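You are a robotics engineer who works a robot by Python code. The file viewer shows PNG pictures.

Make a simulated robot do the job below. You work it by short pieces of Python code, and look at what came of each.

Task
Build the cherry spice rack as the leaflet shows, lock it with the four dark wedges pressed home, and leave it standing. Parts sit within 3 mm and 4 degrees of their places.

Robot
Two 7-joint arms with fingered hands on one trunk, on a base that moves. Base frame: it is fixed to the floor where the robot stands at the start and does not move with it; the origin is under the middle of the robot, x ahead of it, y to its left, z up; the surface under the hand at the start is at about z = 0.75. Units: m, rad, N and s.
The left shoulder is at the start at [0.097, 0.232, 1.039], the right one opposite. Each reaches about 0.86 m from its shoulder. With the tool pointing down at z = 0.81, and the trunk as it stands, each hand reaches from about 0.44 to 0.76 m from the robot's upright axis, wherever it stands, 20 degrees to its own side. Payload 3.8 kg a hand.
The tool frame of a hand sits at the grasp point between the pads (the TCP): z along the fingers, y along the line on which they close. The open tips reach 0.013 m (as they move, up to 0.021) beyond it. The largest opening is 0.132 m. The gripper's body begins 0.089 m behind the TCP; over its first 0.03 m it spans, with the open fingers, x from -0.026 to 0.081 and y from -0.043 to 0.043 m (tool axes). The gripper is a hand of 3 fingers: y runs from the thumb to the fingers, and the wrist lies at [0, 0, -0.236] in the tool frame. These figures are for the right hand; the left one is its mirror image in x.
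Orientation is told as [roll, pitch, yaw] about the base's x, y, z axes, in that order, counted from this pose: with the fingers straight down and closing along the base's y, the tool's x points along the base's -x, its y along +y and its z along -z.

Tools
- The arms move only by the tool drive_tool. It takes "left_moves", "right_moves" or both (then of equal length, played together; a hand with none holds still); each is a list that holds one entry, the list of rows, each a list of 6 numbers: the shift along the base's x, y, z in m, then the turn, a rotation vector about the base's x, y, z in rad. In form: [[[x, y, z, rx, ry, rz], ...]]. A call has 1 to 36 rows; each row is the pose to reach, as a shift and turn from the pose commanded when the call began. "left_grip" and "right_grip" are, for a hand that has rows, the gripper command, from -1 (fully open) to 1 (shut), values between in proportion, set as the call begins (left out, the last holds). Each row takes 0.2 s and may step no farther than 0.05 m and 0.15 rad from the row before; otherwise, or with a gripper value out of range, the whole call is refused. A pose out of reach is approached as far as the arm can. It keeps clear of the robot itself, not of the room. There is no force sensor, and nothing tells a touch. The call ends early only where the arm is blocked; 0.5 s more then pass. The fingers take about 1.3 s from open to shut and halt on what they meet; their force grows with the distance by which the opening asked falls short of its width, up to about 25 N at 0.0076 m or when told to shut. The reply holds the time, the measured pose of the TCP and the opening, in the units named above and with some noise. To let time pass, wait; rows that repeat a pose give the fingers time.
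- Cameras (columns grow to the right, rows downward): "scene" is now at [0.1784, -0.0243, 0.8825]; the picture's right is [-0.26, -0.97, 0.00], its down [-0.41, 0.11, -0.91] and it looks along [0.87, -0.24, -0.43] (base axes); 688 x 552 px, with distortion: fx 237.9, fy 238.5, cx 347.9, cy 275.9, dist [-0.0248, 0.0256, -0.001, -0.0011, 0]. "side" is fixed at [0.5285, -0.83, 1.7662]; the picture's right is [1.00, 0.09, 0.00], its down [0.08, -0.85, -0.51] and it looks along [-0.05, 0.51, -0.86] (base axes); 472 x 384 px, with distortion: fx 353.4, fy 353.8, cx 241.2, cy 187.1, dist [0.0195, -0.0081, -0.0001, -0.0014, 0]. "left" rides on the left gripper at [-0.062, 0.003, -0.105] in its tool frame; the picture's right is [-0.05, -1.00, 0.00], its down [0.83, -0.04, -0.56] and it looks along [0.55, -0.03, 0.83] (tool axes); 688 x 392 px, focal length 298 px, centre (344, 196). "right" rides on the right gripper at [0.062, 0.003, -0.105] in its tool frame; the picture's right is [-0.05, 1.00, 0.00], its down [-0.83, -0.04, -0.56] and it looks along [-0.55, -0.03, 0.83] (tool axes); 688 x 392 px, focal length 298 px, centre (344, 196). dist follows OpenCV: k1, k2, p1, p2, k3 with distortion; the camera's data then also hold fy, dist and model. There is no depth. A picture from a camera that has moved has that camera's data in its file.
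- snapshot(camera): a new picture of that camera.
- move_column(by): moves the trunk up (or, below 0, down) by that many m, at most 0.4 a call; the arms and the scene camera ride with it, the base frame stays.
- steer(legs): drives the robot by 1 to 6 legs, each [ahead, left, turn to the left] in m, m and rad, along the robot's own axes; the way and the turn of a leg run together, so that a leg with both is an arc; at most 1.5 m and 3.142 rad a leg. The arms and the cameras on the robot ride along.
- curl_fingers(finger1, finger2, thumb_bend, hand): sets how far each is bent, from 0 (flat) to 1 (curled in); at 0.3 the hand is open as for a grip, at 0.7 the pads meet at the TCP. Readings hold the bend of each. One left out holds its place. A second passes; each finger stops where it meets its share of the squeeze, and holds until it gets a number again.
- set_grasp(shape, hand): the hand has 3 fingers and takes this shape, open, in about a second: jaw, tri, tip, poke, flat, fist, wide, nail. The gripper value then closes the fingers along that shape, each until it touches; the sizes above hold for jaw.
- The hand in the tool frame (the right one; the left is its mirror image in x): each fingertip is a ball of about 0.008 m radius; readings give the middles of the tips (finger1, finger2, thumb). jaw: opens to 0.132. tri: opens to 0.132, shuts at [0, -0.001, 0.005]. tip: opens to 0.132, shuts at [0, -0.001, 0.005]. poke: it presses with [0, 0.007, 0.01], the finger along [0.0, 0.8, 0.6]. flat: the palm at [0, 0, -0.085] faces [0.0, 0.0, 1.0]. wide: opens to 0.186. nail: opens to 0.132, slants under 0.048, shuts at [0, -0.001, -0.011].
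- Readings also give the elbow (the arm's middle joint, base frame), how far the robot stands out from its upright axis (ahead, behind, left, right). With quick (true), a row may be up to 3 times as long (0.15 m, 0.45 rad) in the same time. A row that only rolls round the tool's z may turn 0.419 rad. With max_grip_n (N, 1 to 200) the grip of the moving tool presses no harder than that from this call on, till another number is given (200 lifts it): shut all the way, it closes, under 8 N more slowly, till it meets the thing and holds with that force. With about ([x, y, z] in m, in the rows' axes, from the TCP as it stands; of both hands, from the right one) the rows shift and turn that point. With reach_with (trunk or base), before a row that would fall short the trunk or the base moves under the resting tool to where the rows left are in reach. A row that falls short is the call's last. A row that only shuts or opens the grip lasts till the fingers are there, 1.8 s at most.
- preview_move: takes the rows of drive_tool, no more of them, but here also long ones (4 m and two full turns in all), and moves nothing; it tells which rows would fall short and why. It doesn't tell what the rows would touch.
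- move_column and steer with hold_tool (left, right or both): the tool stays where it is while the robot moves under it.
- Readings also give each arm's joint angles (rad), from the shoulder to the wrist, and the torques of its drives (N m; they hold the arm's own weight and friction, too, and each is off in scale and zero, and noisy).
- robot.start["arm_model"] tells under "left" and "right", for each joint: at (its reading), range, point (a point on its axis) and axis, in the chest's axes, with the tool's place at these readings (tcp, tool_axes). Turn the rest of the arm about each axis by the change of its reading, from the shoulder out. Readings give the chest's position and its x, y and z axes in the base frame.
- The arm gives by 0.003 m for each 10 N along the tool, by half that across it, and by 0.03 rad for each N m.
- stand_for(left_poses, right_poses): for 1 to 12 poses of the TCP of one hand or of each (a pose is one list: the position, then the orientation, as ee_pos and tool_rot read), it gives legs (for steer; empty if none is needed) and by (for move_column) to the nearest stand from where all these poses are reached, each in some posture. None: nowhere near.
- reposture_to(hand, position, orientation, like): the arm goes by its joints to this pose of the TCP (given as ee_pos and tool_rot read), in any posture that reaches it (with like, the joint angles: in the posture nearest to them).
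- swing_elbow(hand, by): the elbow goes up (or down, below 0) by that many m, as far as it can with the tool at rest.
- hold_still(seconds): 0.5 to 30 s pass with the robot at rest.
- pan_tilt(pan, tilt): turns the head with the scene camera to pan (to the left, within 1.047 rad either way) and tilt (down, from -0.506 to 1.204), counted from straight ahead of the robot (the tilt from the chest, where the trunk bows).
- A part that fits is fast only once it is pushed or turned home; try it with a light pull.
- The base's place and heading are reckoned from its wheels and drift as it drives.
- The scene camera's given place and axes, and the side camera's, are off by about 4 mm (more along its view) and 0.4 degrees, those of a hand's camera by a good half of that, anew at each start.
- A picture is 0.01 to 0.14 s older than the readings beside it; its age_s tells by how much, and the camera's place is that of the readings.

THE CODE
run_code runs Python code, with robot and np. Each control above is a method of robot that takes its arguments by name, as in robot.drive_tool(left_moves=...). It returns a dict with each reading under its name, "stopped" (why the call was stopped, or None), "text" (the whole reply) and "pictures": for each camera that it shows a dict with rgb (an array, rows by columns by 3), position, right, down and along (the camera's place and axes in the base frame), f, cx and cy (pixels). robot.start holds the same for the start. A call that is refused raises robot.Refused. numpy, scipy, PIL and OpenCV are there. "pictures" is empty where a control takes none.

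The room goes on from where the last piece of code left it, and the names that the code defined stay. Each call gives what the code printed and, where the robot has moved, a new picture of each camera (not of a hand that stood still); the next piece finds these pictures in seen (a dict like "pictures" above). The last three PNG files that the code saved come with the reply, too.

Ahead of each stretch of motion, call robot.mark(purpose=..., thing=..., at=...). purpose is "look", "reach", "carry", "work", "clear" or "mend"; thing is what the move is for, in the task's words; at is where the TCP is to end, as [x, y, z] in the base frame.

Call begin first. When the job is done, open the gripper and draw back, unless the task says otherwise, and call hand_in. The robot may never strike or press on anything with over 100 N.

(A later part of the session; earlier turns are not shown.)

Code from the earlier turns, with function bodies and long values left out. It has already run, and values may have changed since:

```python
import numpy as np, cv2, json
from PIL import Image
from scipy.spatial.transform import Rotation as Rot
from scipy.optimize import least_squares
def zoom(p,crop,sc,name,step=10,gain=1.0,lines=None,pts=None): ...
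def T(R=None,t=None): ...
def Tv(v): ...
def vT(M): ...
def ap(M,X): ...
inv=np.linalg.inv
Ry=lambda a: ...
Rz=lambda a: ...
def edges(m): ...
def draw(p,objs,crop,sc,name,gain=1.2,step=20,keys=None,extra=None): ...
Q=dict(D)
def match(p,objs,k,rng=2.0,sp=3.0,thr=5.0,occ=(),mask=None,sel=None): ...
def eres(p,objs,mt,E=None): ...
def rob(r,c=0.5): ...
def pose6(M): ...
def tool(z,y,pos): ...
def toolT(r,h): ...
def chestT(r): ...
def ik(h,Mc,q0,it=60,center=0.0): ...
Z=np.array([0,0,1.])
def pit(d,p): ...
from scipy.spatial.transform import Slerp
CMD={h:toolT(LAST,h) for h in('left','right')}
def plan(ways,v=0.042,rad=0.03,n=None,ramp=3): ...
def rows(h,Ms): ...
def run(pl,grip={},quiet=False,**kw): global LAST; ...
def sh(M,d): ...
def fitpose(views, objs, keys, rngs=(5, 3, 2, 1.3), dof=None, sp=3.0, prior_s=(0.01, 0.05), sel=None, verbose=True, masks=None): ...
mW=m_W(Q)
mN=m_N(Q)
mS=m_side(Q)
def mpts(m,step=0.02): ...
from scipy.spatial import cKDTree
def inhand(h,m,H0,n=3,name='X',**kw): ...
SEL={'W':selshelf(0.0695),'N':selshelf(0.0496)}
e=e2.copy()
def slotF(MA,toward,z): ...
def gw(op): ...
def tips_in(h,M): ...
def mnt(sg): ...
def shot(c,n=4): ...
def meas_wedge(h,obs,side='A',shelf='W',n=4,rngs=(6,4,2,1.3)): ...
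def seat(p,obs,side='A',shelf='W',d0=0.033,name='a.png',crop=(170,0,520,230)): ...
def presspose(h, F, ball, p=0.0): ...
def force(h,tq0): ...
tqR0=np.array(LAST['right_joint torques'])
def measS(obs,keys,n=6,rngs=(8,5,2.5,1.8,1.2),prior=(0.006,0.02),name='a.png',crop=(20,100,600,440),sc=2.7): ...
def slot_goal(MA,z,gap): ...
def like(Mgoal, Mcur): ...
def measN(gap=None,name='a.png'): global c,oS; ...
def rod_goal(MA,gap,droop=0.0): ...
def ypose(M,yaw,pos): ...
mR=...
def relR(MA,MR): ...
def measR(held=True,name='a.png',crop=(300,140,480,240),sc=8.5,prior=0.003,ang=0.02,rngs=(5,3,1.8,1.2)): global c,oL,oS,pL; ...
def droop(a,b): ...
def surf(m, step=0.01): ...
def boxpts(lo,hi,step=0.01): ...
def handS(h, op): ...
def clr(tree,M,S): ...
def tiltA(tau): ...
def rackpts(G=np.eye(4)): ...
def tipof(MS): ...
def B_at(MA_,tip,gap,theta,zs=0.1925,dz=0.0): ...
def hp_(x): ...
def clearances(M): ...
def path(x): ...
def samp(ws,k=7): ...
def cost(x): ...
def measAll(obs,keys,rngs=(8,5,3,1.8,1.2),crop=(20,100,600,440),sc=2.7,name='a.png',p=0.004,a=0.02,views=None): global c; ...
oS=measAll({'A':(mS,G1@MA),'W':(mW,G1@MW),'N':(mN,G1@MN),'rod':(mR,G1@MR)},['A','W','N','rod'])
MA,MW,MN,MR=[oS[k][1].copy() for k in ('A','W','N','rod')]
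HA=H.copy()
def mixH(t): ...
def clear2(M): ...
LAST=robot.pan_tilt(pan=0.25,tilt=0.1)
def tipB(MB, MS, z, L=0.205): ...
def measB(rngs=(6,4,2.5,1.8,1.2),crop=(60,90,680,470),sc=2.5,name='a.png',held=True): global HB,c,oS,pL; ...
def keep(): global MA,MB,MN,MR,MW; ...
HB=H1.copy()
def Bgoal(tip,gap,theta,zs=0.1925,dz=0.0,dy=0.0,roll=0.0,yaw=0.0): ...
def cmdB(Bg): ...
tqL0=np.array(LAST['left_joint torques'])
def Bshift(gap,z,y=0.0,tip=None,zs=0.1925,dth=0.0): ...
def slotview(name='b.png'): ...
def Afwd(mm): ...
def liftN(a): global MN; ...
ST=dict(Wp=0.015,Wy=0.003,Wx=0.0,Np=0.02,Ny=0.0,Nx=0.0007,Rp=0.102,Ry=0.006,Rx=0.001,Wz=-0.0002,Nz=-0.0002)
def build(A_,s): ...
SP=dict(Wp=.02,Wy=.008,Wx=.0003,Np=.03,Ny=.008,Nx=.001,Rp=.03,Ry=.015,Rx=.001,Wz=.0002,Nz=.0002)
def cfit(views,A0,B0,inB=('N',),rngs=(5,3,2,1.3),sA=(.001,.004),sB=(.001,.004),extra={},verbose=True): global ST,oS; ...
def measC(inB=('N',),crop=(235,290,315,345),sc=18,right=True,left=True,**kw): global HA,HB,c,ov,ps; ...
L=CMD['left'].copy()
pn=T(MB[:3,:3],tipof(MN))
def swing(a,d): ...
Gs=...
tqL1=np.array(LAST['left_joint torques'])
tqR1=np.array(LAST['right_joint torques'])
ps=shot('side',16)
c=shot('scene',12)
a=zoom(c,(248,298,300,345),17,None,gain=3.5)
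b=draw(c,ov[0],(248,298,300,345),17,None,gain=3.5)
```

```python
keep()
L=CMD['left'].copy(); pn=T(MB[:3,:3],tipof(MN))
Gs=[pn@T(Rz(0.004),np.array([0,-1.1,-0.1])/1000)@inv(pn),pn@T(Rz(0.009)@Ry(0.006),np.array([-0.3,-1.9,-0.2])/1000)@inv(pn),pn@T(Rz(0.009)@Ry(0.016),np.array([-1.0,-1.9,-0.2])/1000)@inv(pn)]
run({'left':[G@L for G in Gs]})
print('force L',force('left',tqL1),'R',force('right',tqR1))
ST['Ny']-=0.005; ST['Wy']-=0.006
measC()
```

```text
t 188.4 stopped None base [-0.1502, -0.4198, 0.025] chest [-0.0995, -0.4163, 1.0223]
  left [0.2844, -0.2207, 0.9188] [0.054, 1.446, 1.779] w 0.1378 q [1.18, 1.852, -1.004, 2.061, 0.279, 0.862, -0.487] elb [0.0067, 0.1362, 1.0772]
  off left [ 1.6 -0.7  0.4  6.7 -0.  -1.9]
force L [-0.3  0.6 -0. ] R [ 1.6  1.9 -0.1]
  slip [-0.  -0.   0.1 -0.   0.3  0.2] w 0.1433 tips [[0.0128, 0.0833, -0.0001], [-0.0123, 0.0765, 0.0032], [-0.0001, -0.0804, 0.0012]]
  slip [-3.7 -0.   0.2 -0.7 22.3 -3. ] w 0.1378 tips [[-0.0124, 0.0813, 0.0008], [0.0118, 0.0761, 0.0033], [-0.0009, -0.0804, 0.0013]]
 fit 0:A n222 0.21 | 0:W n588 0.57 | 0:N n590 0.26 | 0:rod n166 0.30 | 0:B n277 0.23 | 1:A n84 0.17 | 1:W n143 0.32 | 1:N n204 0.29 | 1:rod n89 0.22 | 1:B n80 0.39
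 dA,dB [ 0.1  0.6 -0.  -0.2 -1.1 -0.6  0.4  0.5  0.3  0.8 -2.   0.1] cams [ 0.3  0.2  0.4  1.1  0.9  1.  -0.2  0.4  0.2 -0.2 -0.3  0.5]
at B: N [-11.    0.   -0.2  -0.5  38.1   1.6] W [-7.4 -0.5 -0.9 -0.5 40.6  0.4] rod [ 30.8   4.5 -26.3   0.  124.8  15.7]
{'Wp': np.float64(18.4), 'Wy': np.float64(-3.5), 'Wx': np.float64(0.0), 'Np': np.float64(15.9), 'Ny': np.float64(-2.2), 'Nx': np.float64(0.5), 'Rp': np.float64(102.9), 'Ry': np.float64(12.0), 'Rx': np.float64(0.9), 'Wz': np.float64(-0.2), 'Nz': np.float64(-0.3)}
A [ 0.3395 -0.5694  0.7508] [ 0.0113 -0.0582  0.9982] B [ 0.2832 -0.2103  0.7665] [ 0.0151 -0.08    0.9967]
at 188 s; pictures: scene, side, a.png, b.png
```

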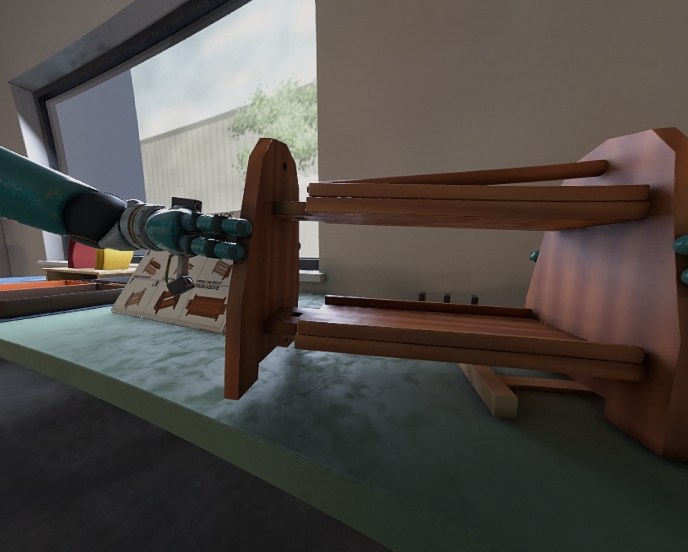

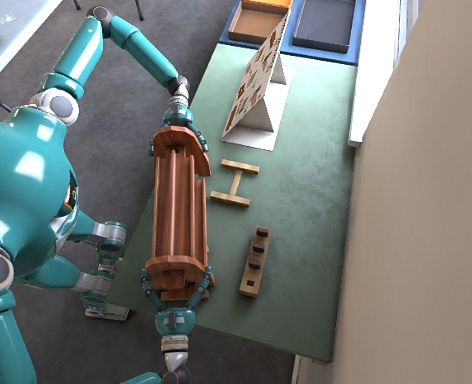

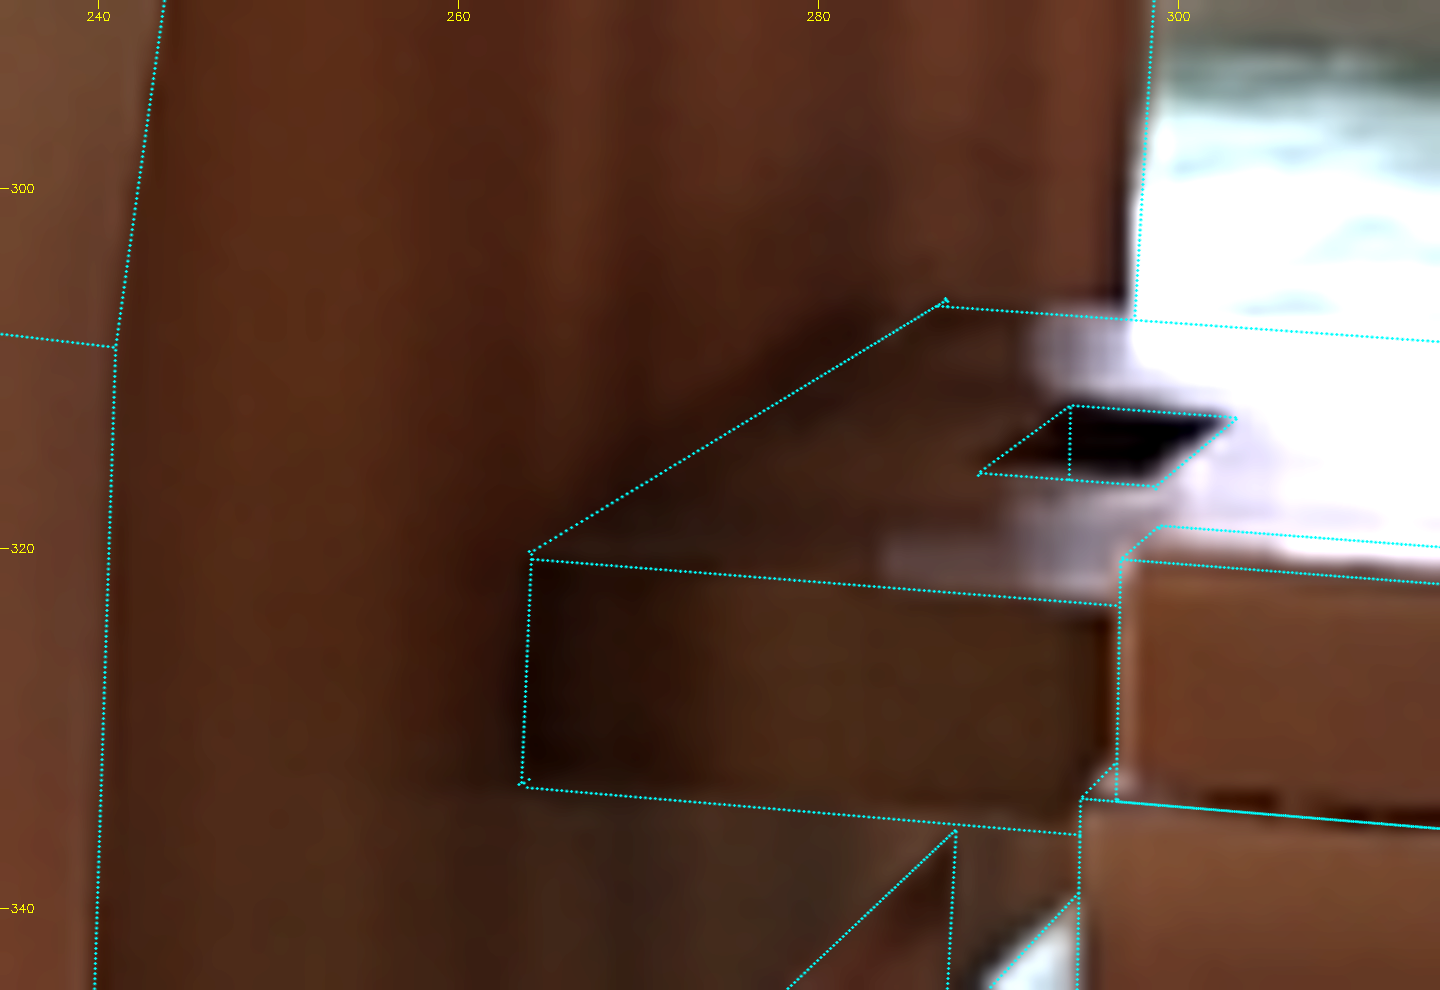

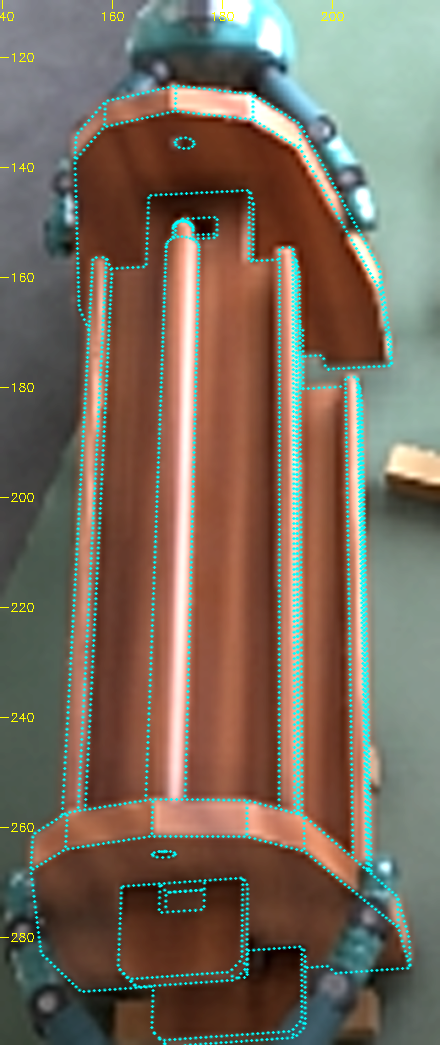

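```python
keep()
L=CMD['left'].copy(); C=CMD['right'].copy()
FA=slotF(MA,e,0); pv=FA@T(None,[-0.015,0,0]); tau=np.arcsin(FA[2,0]); print(tau)
Br=inv(FA)@MB; print(vT(Br)*1000)
Bend=T(Rz(-0.001),[0.3205+0.0075,-0.0008,0])
Cend=sh(pv@T(Ry(tau))@inv(pv)@toolT(LAST,'right'),-0.003*Z)
uu=np.array([0.04,0.14,0.28,0.43,0.58,0.73,0.86,0.96,1.0]); us=np.array([0.08,0.24,0.44,0.63,0.79,0.91,0.98,1,1])
def lerpT(A_,B_,t): return T(Slerp([0,1],Rot.from_matrix([A_[:3,:3],B_[:3,:3]]))(t).as_matrix(),A_[:3,3]*(1-t)+B_[:3,3]*t)
Ls=[];Rs=[]
for u_,s_ in zip(uu,us):
    G=pv@T(Ry(tau*u_))@inv(pv); Bk=G@FA@lerpT(Br,Bend,s_); Ls.append(Bk@inv(MB)@L); Rs.append(lerpT(C,Cend,u_))
    print(round(float(ap(Bk,[[-.0075,0,0],[.0075,0,0]])[:,2].min()-Q['zt'])*1000,1),end=' ')
robot.mark(purpose='carry',thing='second side',at=[float(x) for x in Ls[-1][:3,3]])
run({'left':Ls,'right':Rs})
print('force L',force('left',tqL0),'R',force('right',tqR0))
ST.update(Wp=0.0,Np=0.0)
measC(inB=('N','W'),crop=(220,110,680,470),sc=3.2)
```

```text
0.05928837777224675
[356.3054  -0.7267  -5.9363   0.4657 -22.1991  -3.8268]
14.6 13.2 11.2 9.1 6.9 4.5 2.3 0.4 -0.3 t 190.2 stopped None base [-0.1501, -0.4198, 0.025] chest [-0.098, -0.4156, 1.0177]
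  left [0.2875, -0.2345, 0.9034] [0.134, 1.526, 1.863] w 0.1378 q [1.269, 1.784, -1.148, 2.061, 0.37, 0.853, -0.628] elb [0.024, 0.1324, 1.0553]
  right [0.34, -0.5695, 0.9021] [-0.317, -1.549, 2.039] w 0.1433 q [0.977, 1.229, -0.386, 1.635, -0.374, 1.234, 0.056] elb [0.0994, -0.9176, 0.9011]
  off left [ 2.2  0.9  0.8  8.  -0.  -0.5]
  off right [ 0.2 -1.4  3.2  4.3  0.1  0.5]
force L [ 1.4 -5.1  1.5] R [-1.8  0.6 -2.5]
  slip [-0.8  0.2 -0.2 -0.   6.5 -0.4] w 0.1433 tips [[0.0128, 0.0833, -0.0001], [-0.0123, 0.0765, 0.0032], [0.0005, -0.0801, 0.0015]]
  slip [  6.   -0.1  -0.8  -1.3 -38.9  -1.4] w 0.1378 tips [[-0.0124, 0.0813, 0.0008], [0.0118, 0.0761, 0.0033], [-0.0009, -0.0804, 0.0013]]
 fit 0:A n234 0.18 | 0:W n576 0.53 | 0:N n544 0.31 | 0:rod n152 0.24 | 0:B n255 0.31 | 1:A n96 0.21 | 1:W n129 0.33 | 1:N n175 0.43 | 1:rod n79 0.22 | 1:B n81 0.42
 dA,dB [-0.4  0.6 -0.   0.2 -1.1 -1.1 -0.8  0.6  0.4  1.  -2.   0.5] cams [ 0.5 -0.7  0.6  0.8  0.8  1.1 -0.3 -0.1  0.1  0.1 -0.2  0.3]
at B: N [-34.8  -0.1  -1.1   0.2  40.4  -3.2] W [-30.3  -0.1  -1.    0.2  40.8  -3.3] rod [  6.8   5.3 -28.9   0.  132.7  13.1]
{'Wp': np.float64(11.3), 'Wy': np.float64(-3.8), 'Wx': np.float64(0.0), 'Np': np.float64(10.9), 'Ny': np.float64(-3.7), 'Nx': np.float64(0.5), 'Rp': np.float64(103.7), 'Ry': np.float64(12.6), 'Rx': np.float64(1.0), 'Wz': np.float64(-0.2), 'Nz': np.float64(-0.3)}
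A [ 0.3397 -0.5688  0.7503] [ 0.0027 -0.0104  0.9999] B [ 0.2876 -0.2314  0.75  ] [ 0.0071 -0.0396  0.9992]
at 190 s; pictures: scene, right, left, side, a.png, b.png
```

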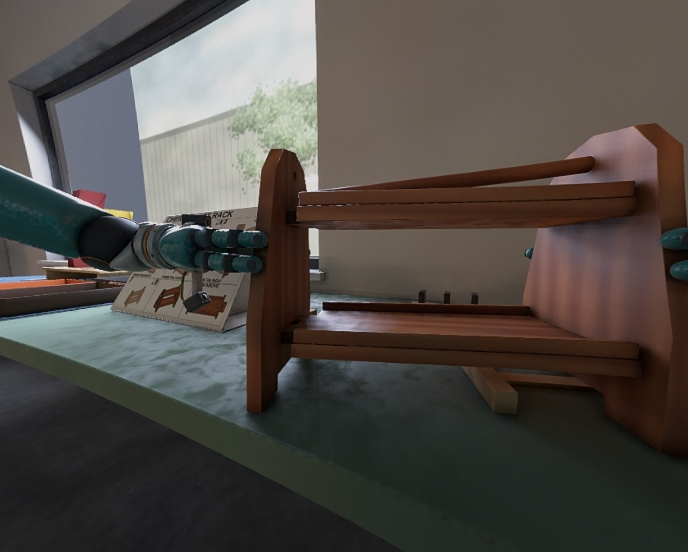

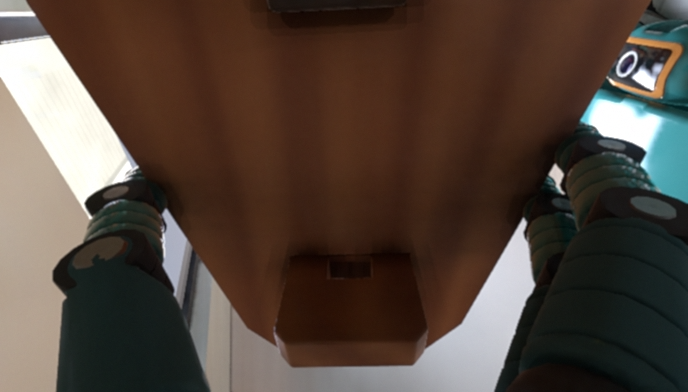

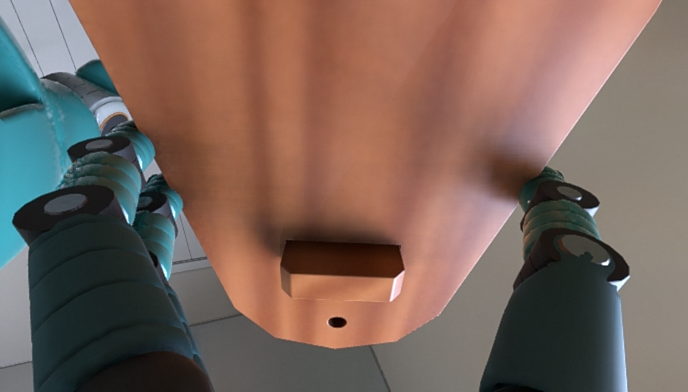

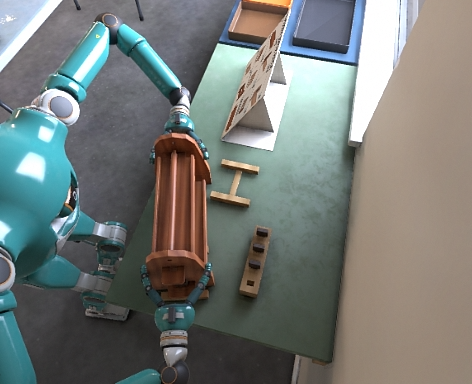

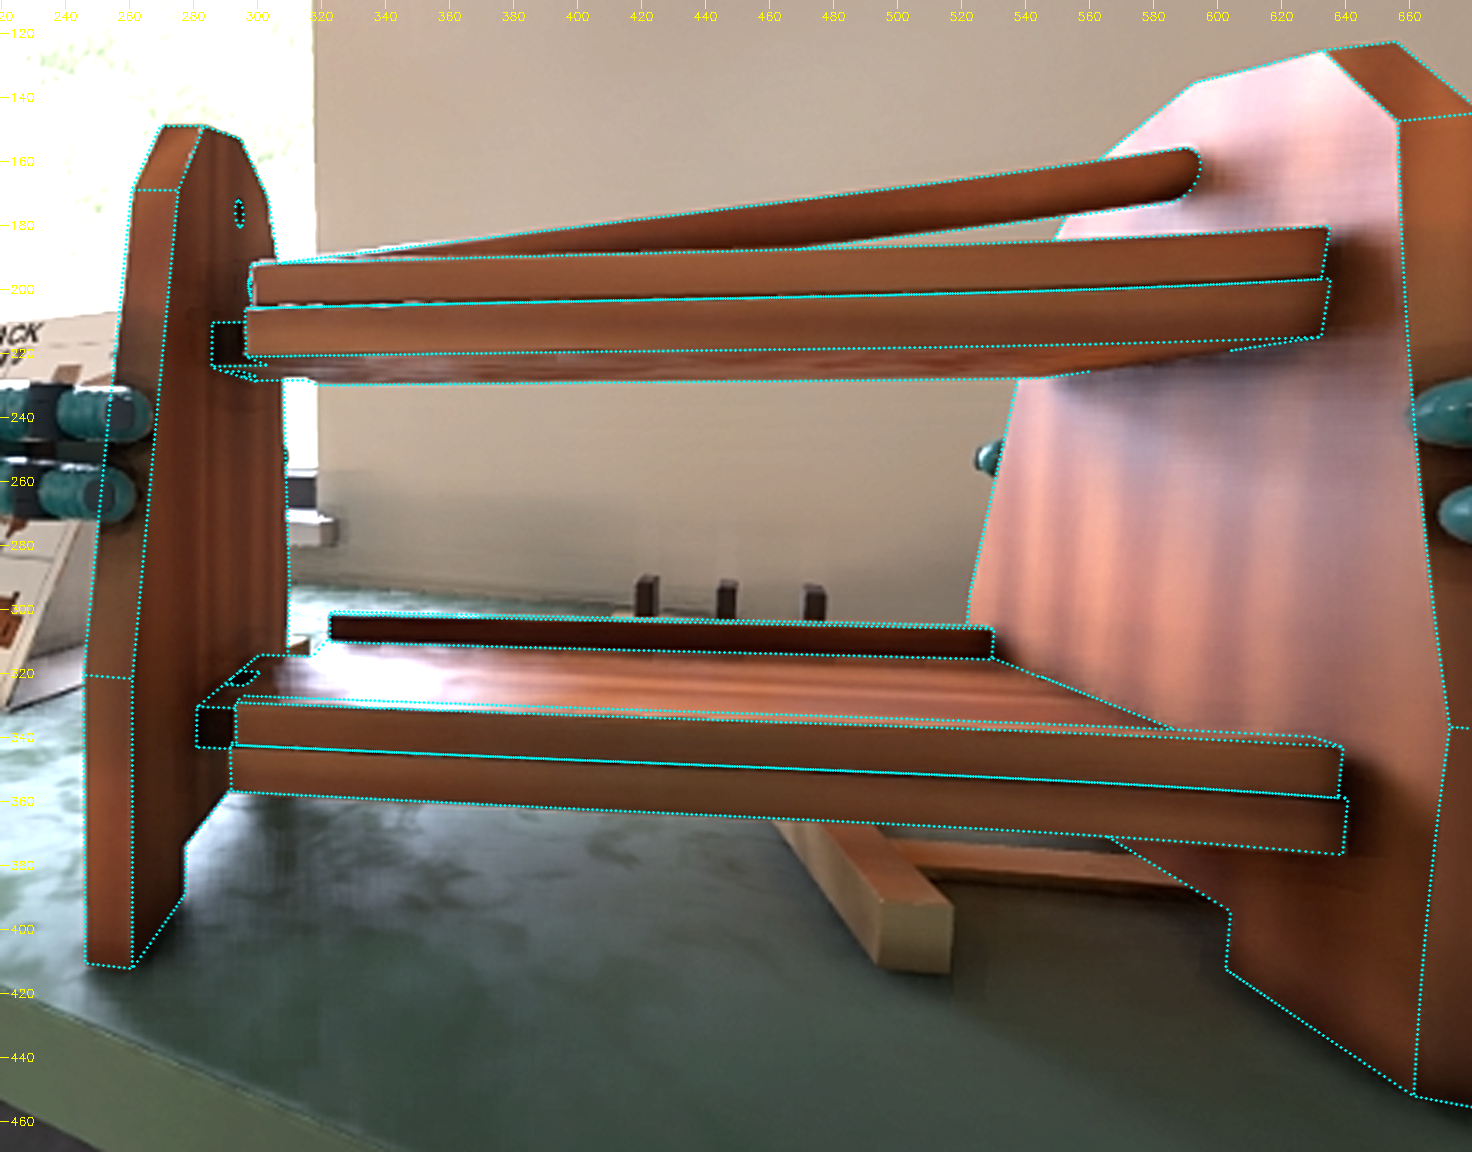

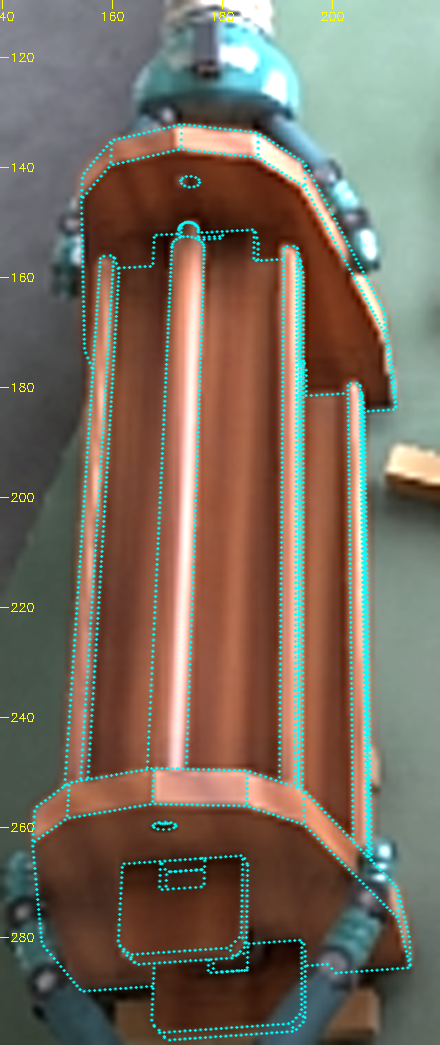

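```python
keep()
def rackpts2(keys=('A','W','N','rod','B')):
    P=[ap(oS[k][1],mpts(oS[k][0],0.005)) for k in keys]
    P+=[ap(MW,boxpts([-.15,-.07,-.0075],[.15,.07,.0075])),ap(MN,boxpts([-.15,-.05,-.0075],[.15,.05,.0075])),ap(MN,boxpts([-.205,-.026,-.0075],[.205,.026,.0075],.007)),ap(MW,boxpts([-.205,-.036,-.0075],[.205,.036,.0075],.007))]
    for M in (MA,MB):
        b=boxpts([-.0075,-.085,.02],[.0075,.085,.265],.008); hw=np.interp(b[:,2],[0,.09,.235,.262,.272],[.085,.085,.056,.03,0]); P.append(ap(M,b[np.abs(b[:,1])<hw]))
    return np.vstack(P)
trK=cKDTree(rackpts2()); trK2=cKDTree(rackpts2(('A','W','N','B')))
eA=slotF(MA,e,0)[:3,0].copy(); eA[2]=0; eA/=np.linalg.norm(eA)
Mr=like(MR,slotF(MA,e,0)); ax=Mr[:3,0]; zr=np.cross(np.cross(Z,ax),ax); zr/=np.linalg.norm(zr)
GRr=tool(zr,np.cross(Z,ax),Mr[:3,3]+0.05*ax-0.0045*zr); PRr=sh(GRr,-0.03*zr)
C=CMD['right'].copy(); yy=np.cross(Z,eA)
w1=[sh(C,-0.02*eA+0.01*Z),tool(pit(eA,0.35),yy,C[:3,3]-0.028*eA+0.085*Z)]
w2=[tool(pit(eA,0.85),yy,C[:3,3]-0.012*eA+0.165*Z),tool(pit(eA,1.35),yy,C[:3,3]+0.09*eA+0.165*Z),PRr]
p1=plan({'right':w1},v=0.04,rad=0.02,ramp=2); sv=CMD['right']; CMD['right']=w1[-1]; p2=plan({'right':w2},v=0.044,rad=0.05,ramp=2); CMD['right']=sv
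print([int(clr(trK,M,handS('right',0.168))*1000) for M in p1['right']])
print([int(min(clr(trK2,M,handS('right',op)) for op in (max(0.036,0.168-0.02*i),max(0.036,0.168-0.008*i)))*1000) for i,M in enumerate(p2['right'])])
r=robot.preview_move(right_moves=rows('right',p1['right']+p2['right']+[GRr])); print(r['text'])
q=np.array(LAST['right_joint angles']); Cc=chestT(LAST); out=[]
for M in p1['right']+p2['right']+[GRr]:
    q,ep,er,P=ik('right',inv(Cc)@M,q); P=ap(Cc,P); seg=np.array([P[3]*(1-t)+P[5]*t for t in np.linspace(0,1,10)]); out.append(int(1000*(trK.query(seg)[0].min()-0.05)))
print(out,q.round(2),P[3],pose6(GRr))
```

```text
[10, 19, 26, 31, 33]
[34, 24, 24, 26, 30, 33, 40, 57, 79, 67, 51, 38, 32]
every row is in reach
right fingertips at the last pose, as now bent (base frame): [[0.225, -0.393, 0.982], [0.227, -0.368, 0.976], [0.384, -0.353, 0.98]]
[150, 157, 163, 174, 180, 185, 190, 195, 204, 204, 195, 180, 166, 150, 132, 114, 104, 101, 86] [ 2.39  0.58 -1.15  1.49 -1.29  1.91  1.35] [ 0.2602 -0.6293  1.1332] [0.30522040844841863, -0.36637149078169057, 0.9804413766682382, 0.0, 0.09293549561869452, 1.7406885580057576]
at 190 s; pictures: scene, side
```

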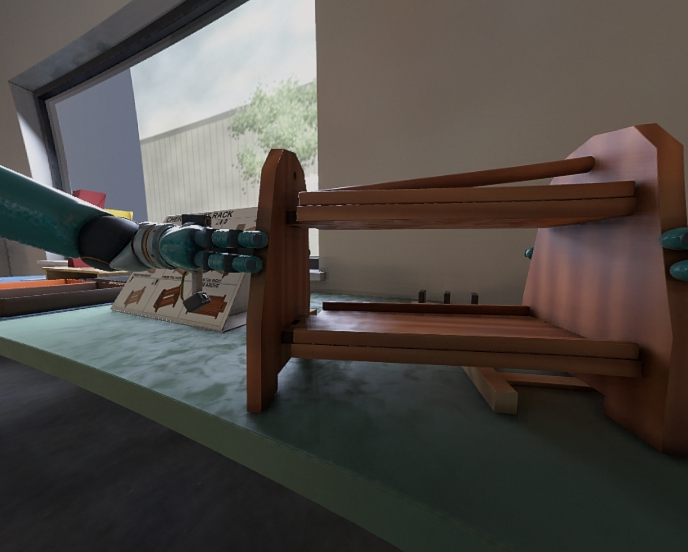

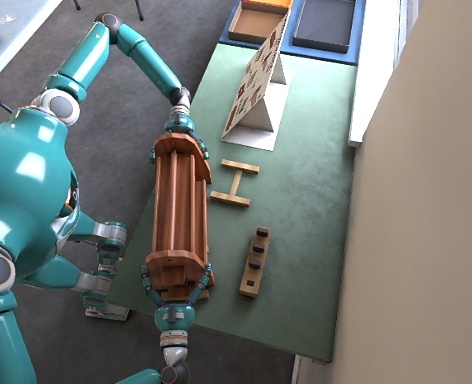

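```python
L=CMD['left'].copy(); pg=T(MB[:3,:3],ap(MB,[0,0,0.175]))
def sq(k): return sh(pg@T(Ry(0.05*k))@inv(pg)@L,0.003*min(1,1.6*k)*Z)
robot.mark(purpose='reach',thing='rod',at=[float(x) for x in GRr[:3,3]])
Rs=[sh(C,0.0015*Z),sh(C,0.003*Z),sh(C,0.003*Z-0.001*eA)]+p1['right']
run({'right':Rs,'left':[sq(k) for k in (0.3,0.65,1)]+[sq(1)]*len(p1['right'])},grip={'right':gw(0.17)})
print(LAST['right_grip_width'])
run(plan({'right':w2},v=0.044,rad=0.05,ramp=2),grip={'right':gw(0.036)})
measC(inB=('N','W'),crop=(220,110,680,470),sc=3.2,right=False,sA=(0.002,0.015))
pr=shot('right',5)
oR=fitpose([pr],oS,[('N','B'),'rod'],rngs=(8,5,3,1.5),sel=SEL,dof=[[.003,.003,.003,.006,.006,.006],[.002,.004,.002,.0001,.004,.015]])
draw(pr,oR,(0,0,688,392),2.2,'b.png',gain=1.4); print(tips_in('right',oR['rod'][1]),tipB(oR['B'][1],oR['rod'][1],0.245,0.164))
```

```text
t 192.4 stopped None base [-0.1502, -0.4198, 0.025] chest [-0.098, -0.4157, 1.0177]
  right [0.3449, -0.5969, 0.9858] [0.002, -1.225, 1.723] w 0.1727 q [1.26, 1.457, -0.421, 1.653, -0.489, 1.335, 0.367] elb [0.1129, -0.9328, 0.9938]
  left [0.2884, -0.2368, 0.9051] [2.775, 1.56, -1.78] w 0.1378 q [1.246, 1.759, -1.145, 2.047, 0.415, 0.885, -0.682] elb [0.0304, 0.1304, 1.0468]
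  off right [ 0.7 -1.1  1.9  4.   1.3 -3.1]
  off left [ 3.  -0.3 -0.4  3.9 -2.9 -1.1]
0.1727
t 195.4 stopped None base [-0.1502, -0.4198, 0.025] chest [-0.0981, -0.4146, 1.0184]
  right [0.3039, -0.3647, 1.0106] [-0.001, 0.095, 1.737] w 0.0356 q [2.58, 0.613, -1.353, 1.417, -1.122, 1.812, 1.265] elb [0.2381, -0.6293, 1.1924]
  off right [-0.8 -1.1  0.3 -1.9 -1.3 -3.6]
  slip [  7.9   0.3  -1.9   1.4 -54.2  -2.1] w 0.134 tips [[-0.0124, 0.0813, 0.0008], [0.0118, 0.0761, 0.0033], [-0.0013, -0.0787, 0.0014]]
 fit 0:A n250 0.20 | 0:W n571 0.49 | 0:N n556 0.30 | 0:rod n148 0.27 | 0:B n253 0.21 | 1:A n104 0.20 | 1:W n142 0.30 | 1:N n163 0.31 | 1:rod n55 0.31 | 1:B n40 0.38
 dA,dB [-0.4  0.5 -0.1 -0.3 -3.5 -1.1 -0.4  0.4  0.4  0.5  0.1  0.8] cams [-0.1 -0.9  0.7  0.6  0.5  1.2 -0.4  0.1  0.1 -0.2 -0.2  0. ]
at B: N [-37.7  -0.1  -1.1   2.1  39.   -1.8] W [-33.   -0.1  -1.    2.1  39.5  -2.6] rod [  3.9   5.6 -30.6   0.  136.4  15.9]
{'Wp': np.float64(7.8), 'Wy': np.float64(-3.3), 'Wx': np.float64(0.1), 'Np': np.float64(7.4), 'Ny': np.float64(-2.5), 'Nx': np.float64(0.4), 'Rp': np.float64(105.2), 'Ry': np.float64(15.0), 'Rx': np.float64(0.9), 'Wz': np.float64(-0.2), 'Nz': np.float64(-0.3)}
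A [ 0.3402 -0.5689  0.7502] [ 0.0025 -0.007   1.    ] B [ 0.2887 -0.234   0.7499] [ 0.0053 -0.0386  0.9992]
 fit 0:N n267 0.34 | 0:B n205 0.35 | 0:rod n360 0.34  dx [-1.   1.5 -0.2  0.3 -6.6  2.7 -0.2  0.6  0.7 -0.  -0.9 -4.1]
[[ 36.2  25.4  29.7]
 [ 60.7  26.5  30.1]
 [ 48.1 -25.2  31. ]] [  2.9   3.6 -30.7   0.  142.1   9.1]
at 195 s; pictures: scene, right, left, side, a.png, b.png
```

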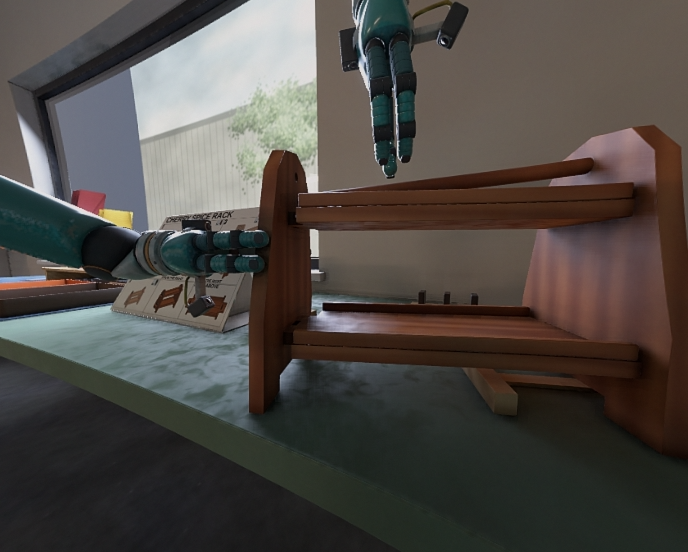

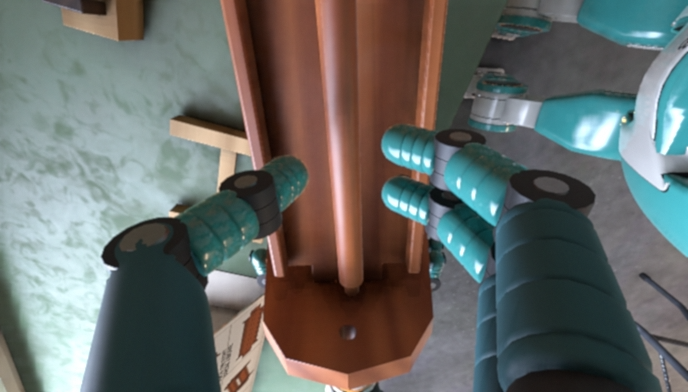

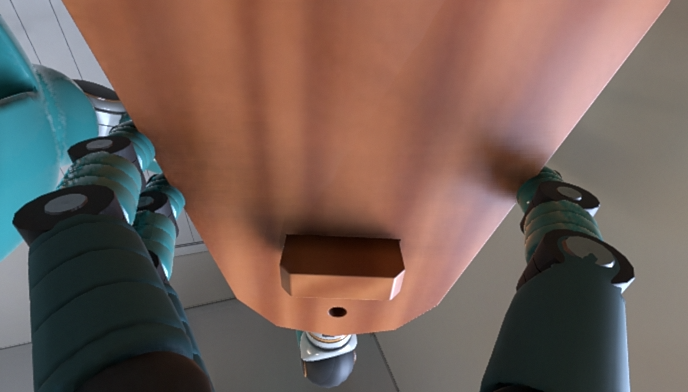

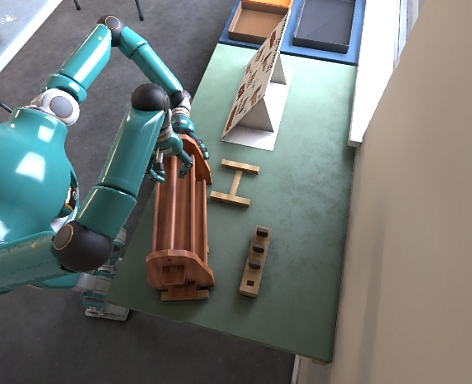

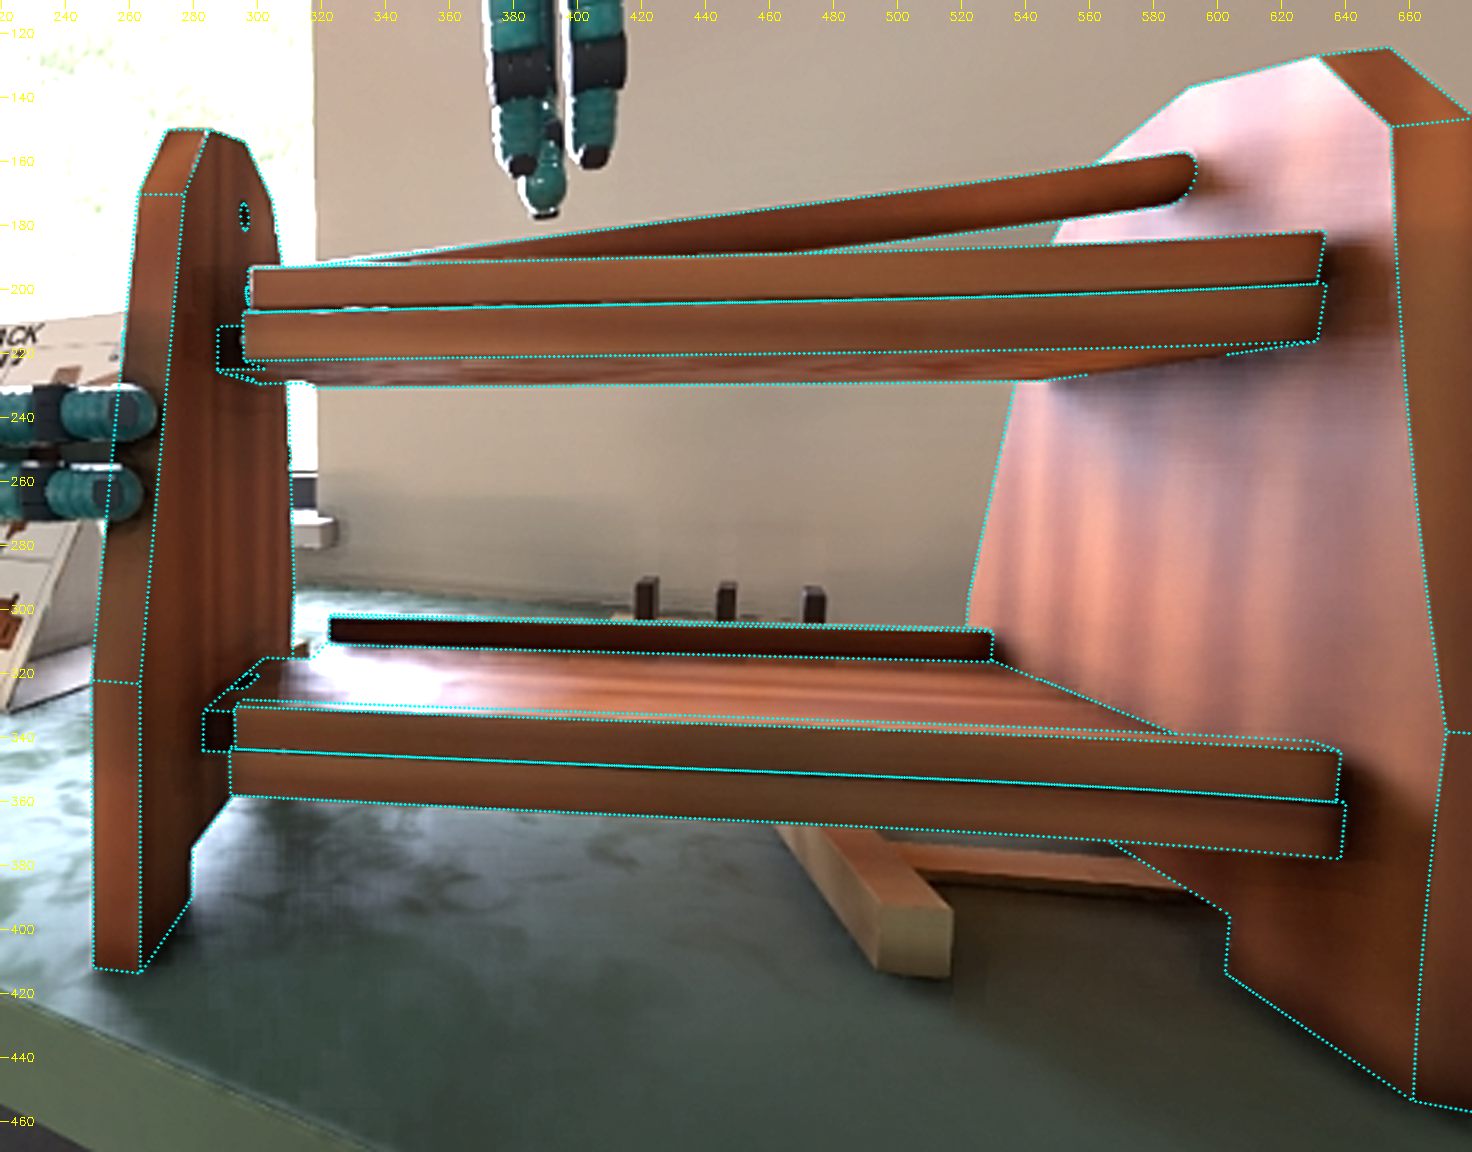

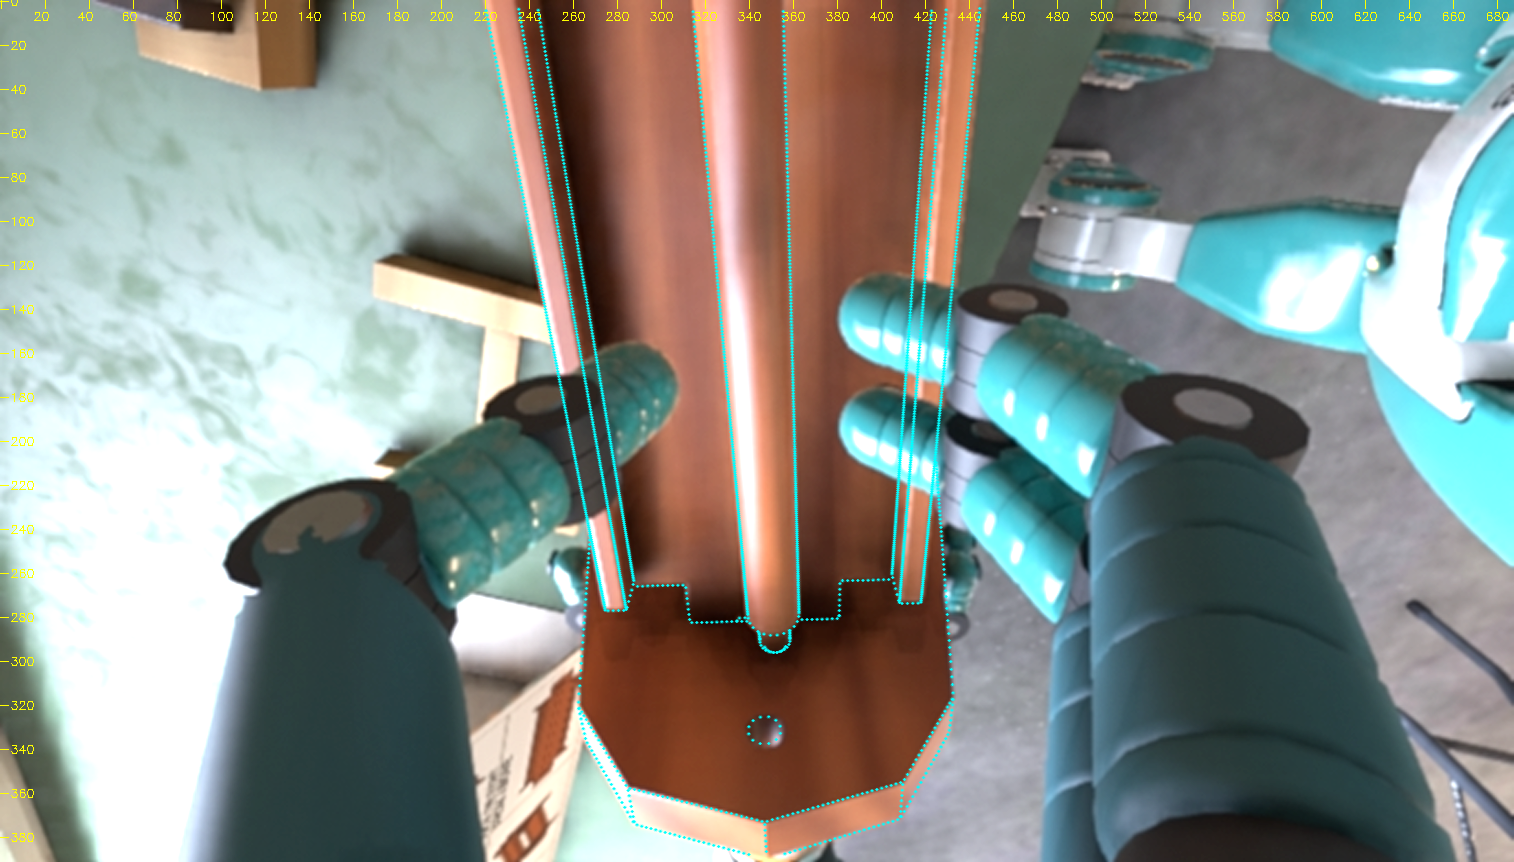

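```python
keep(); print(tips_in('left',MB))
C=CMD['right'].copy(); L=CMD['left'].copy()
GRr=sh(C,0.0303*C[:3,2]-0.0004*C[:3,1])
run({'right':plan({'right':[GRr]},n=4,ramp=2)['right'],'left':[sh(L,k*0.002*eA) for k in (0.3,0.7,1,1)]},grip={'right':gw(0.027)},quiet=True)
print(tips_in('right',oR['rod'][1]))
run({'right':[CMD['right'].copy()]},grip={'right':1},max_grip_n=14)
print(tips_in('right',oR['rod'][1]))
measC(inB=('N','W'),crop=(220,110,680,470),sc=3.2,right=False,sA=(0.002,0.015))
pr=shot('right',5)
oR=fitpose([pr],oS,[('N','B'),'rod'],rngs=(8,5,3,1.5),sel=SEL,dof=[[.003,.003,.003,.006,.006,.006],[.002,.004,.002,.0001,.004,.015]])
draw(pr,oR,(240,240,460,392),6,'b.png',gain=2.2); print(tips_in('right',oR['rod'][1]),tipB(oR['B'][1],oR['rod'][1],0.245,0.164))
```

```text
[[  1.6  82.1 143.3]
 [  0.3  76.8 167.6]
 [  2.  -77.9 153.7]]
[[ 36.5  18.8   0.2]
 [ 61.4  19.8   0.2]
 [ 48.9 -24.7   1.9]]
t 197.9 stopped None base [-0.1502, -0.4198, 0.025] chest [-0.098, -0.4145, 1.0184]
  right [0.3069, -0.3664, 0.9812] [-0.001, 0.093, 1.739] w 0.0122 q [2.531, 0.628, -1.368, 1.485, -1.155, 1.759, 1.288] elb [0.2438, -0.6334, 1.1732]
  off right [ 1.3 -0.1  1.1  0.1 -1.  -1.6]
[[ 37.   12.1   0.1]
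 [ 61.7  12.6   1.6]
 [ 49.6 -15.8   1.4]]
  slip [-1.3 -0.2  0.  -0.1  7.7  0.5] w 0.1339 tips [[-0.0124, 0.0813, 0.0008], [0.0124, 0.0742, 0.0042], [-0.0013, -0.0787, 0.0014]]
 fit 0:A n252 0.17 | 0:W n565 0.48 | 0:N n552 0.32 | 0:rod n128 0.23 | 0:B n260 0.25 | 1:A n104 0.23 | 1:W n139 0.33 | 1:N n155 0.36 | 1:rod n39 0.40 | 1:B n40 0.36
 dA,dB [-0.9 -0.   0.3 -0.7 -7.5  0.7 -0.3  0.1  0.1  0.7 -1.1  0.8] cams [ 0.1 -0.3  0.4  0.6  0.7  0.8 -0.2  0.2  0.1 -0.3 -0.2 -0.2]
at B: N [-37.7  -0.   -0.9   1.8  30.1  -0.4] W [-33.2  -0.   -0.8   1.8  30.6  -1.1] rod [  4.    5.1 -32.3   0.  132.2  15.7]
{'Wp': np.float64(0.8), 'Wy': np.float64(-2.0), 'Wx': np.float64(0.1), 'Np': np.float64(0.3), 'Ny': np.float64(-1.3), 'Nx': np.float64(0.5), 'Rp': np.float64(102.9), 'Ry': np.float64(14.6), 'Rx': np.float64(1.0), 'Wz': np.float64(-0.2), 'Nz': np.float64(-0.4)}
A [ 0.3401 -0.5691  0.7505] [0.002  0.0005 1.    ] B [ 0.288  -0.2346  0.75  ] [ 0.0048 -0.0292  0.9996]
 fit 0:N n266 0.22 | 0:B n79 0.52 | 0:rod n312 0.37  dx [-0.3  0.5  1.5 -0.4  1.1 -0.9 -0.1 -0.8  1.8 -0.  -1.3 -4.2]
[[ 35.3  13.5  -0.5]
 [ 60.   14.    1.2]
 [ 47.9 -14.4   0.9]] [  3.6   3.2 -31.6   0.  129.9  12.4]
at 198 s; pictures: scene, right, side, a.png, b.png
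```

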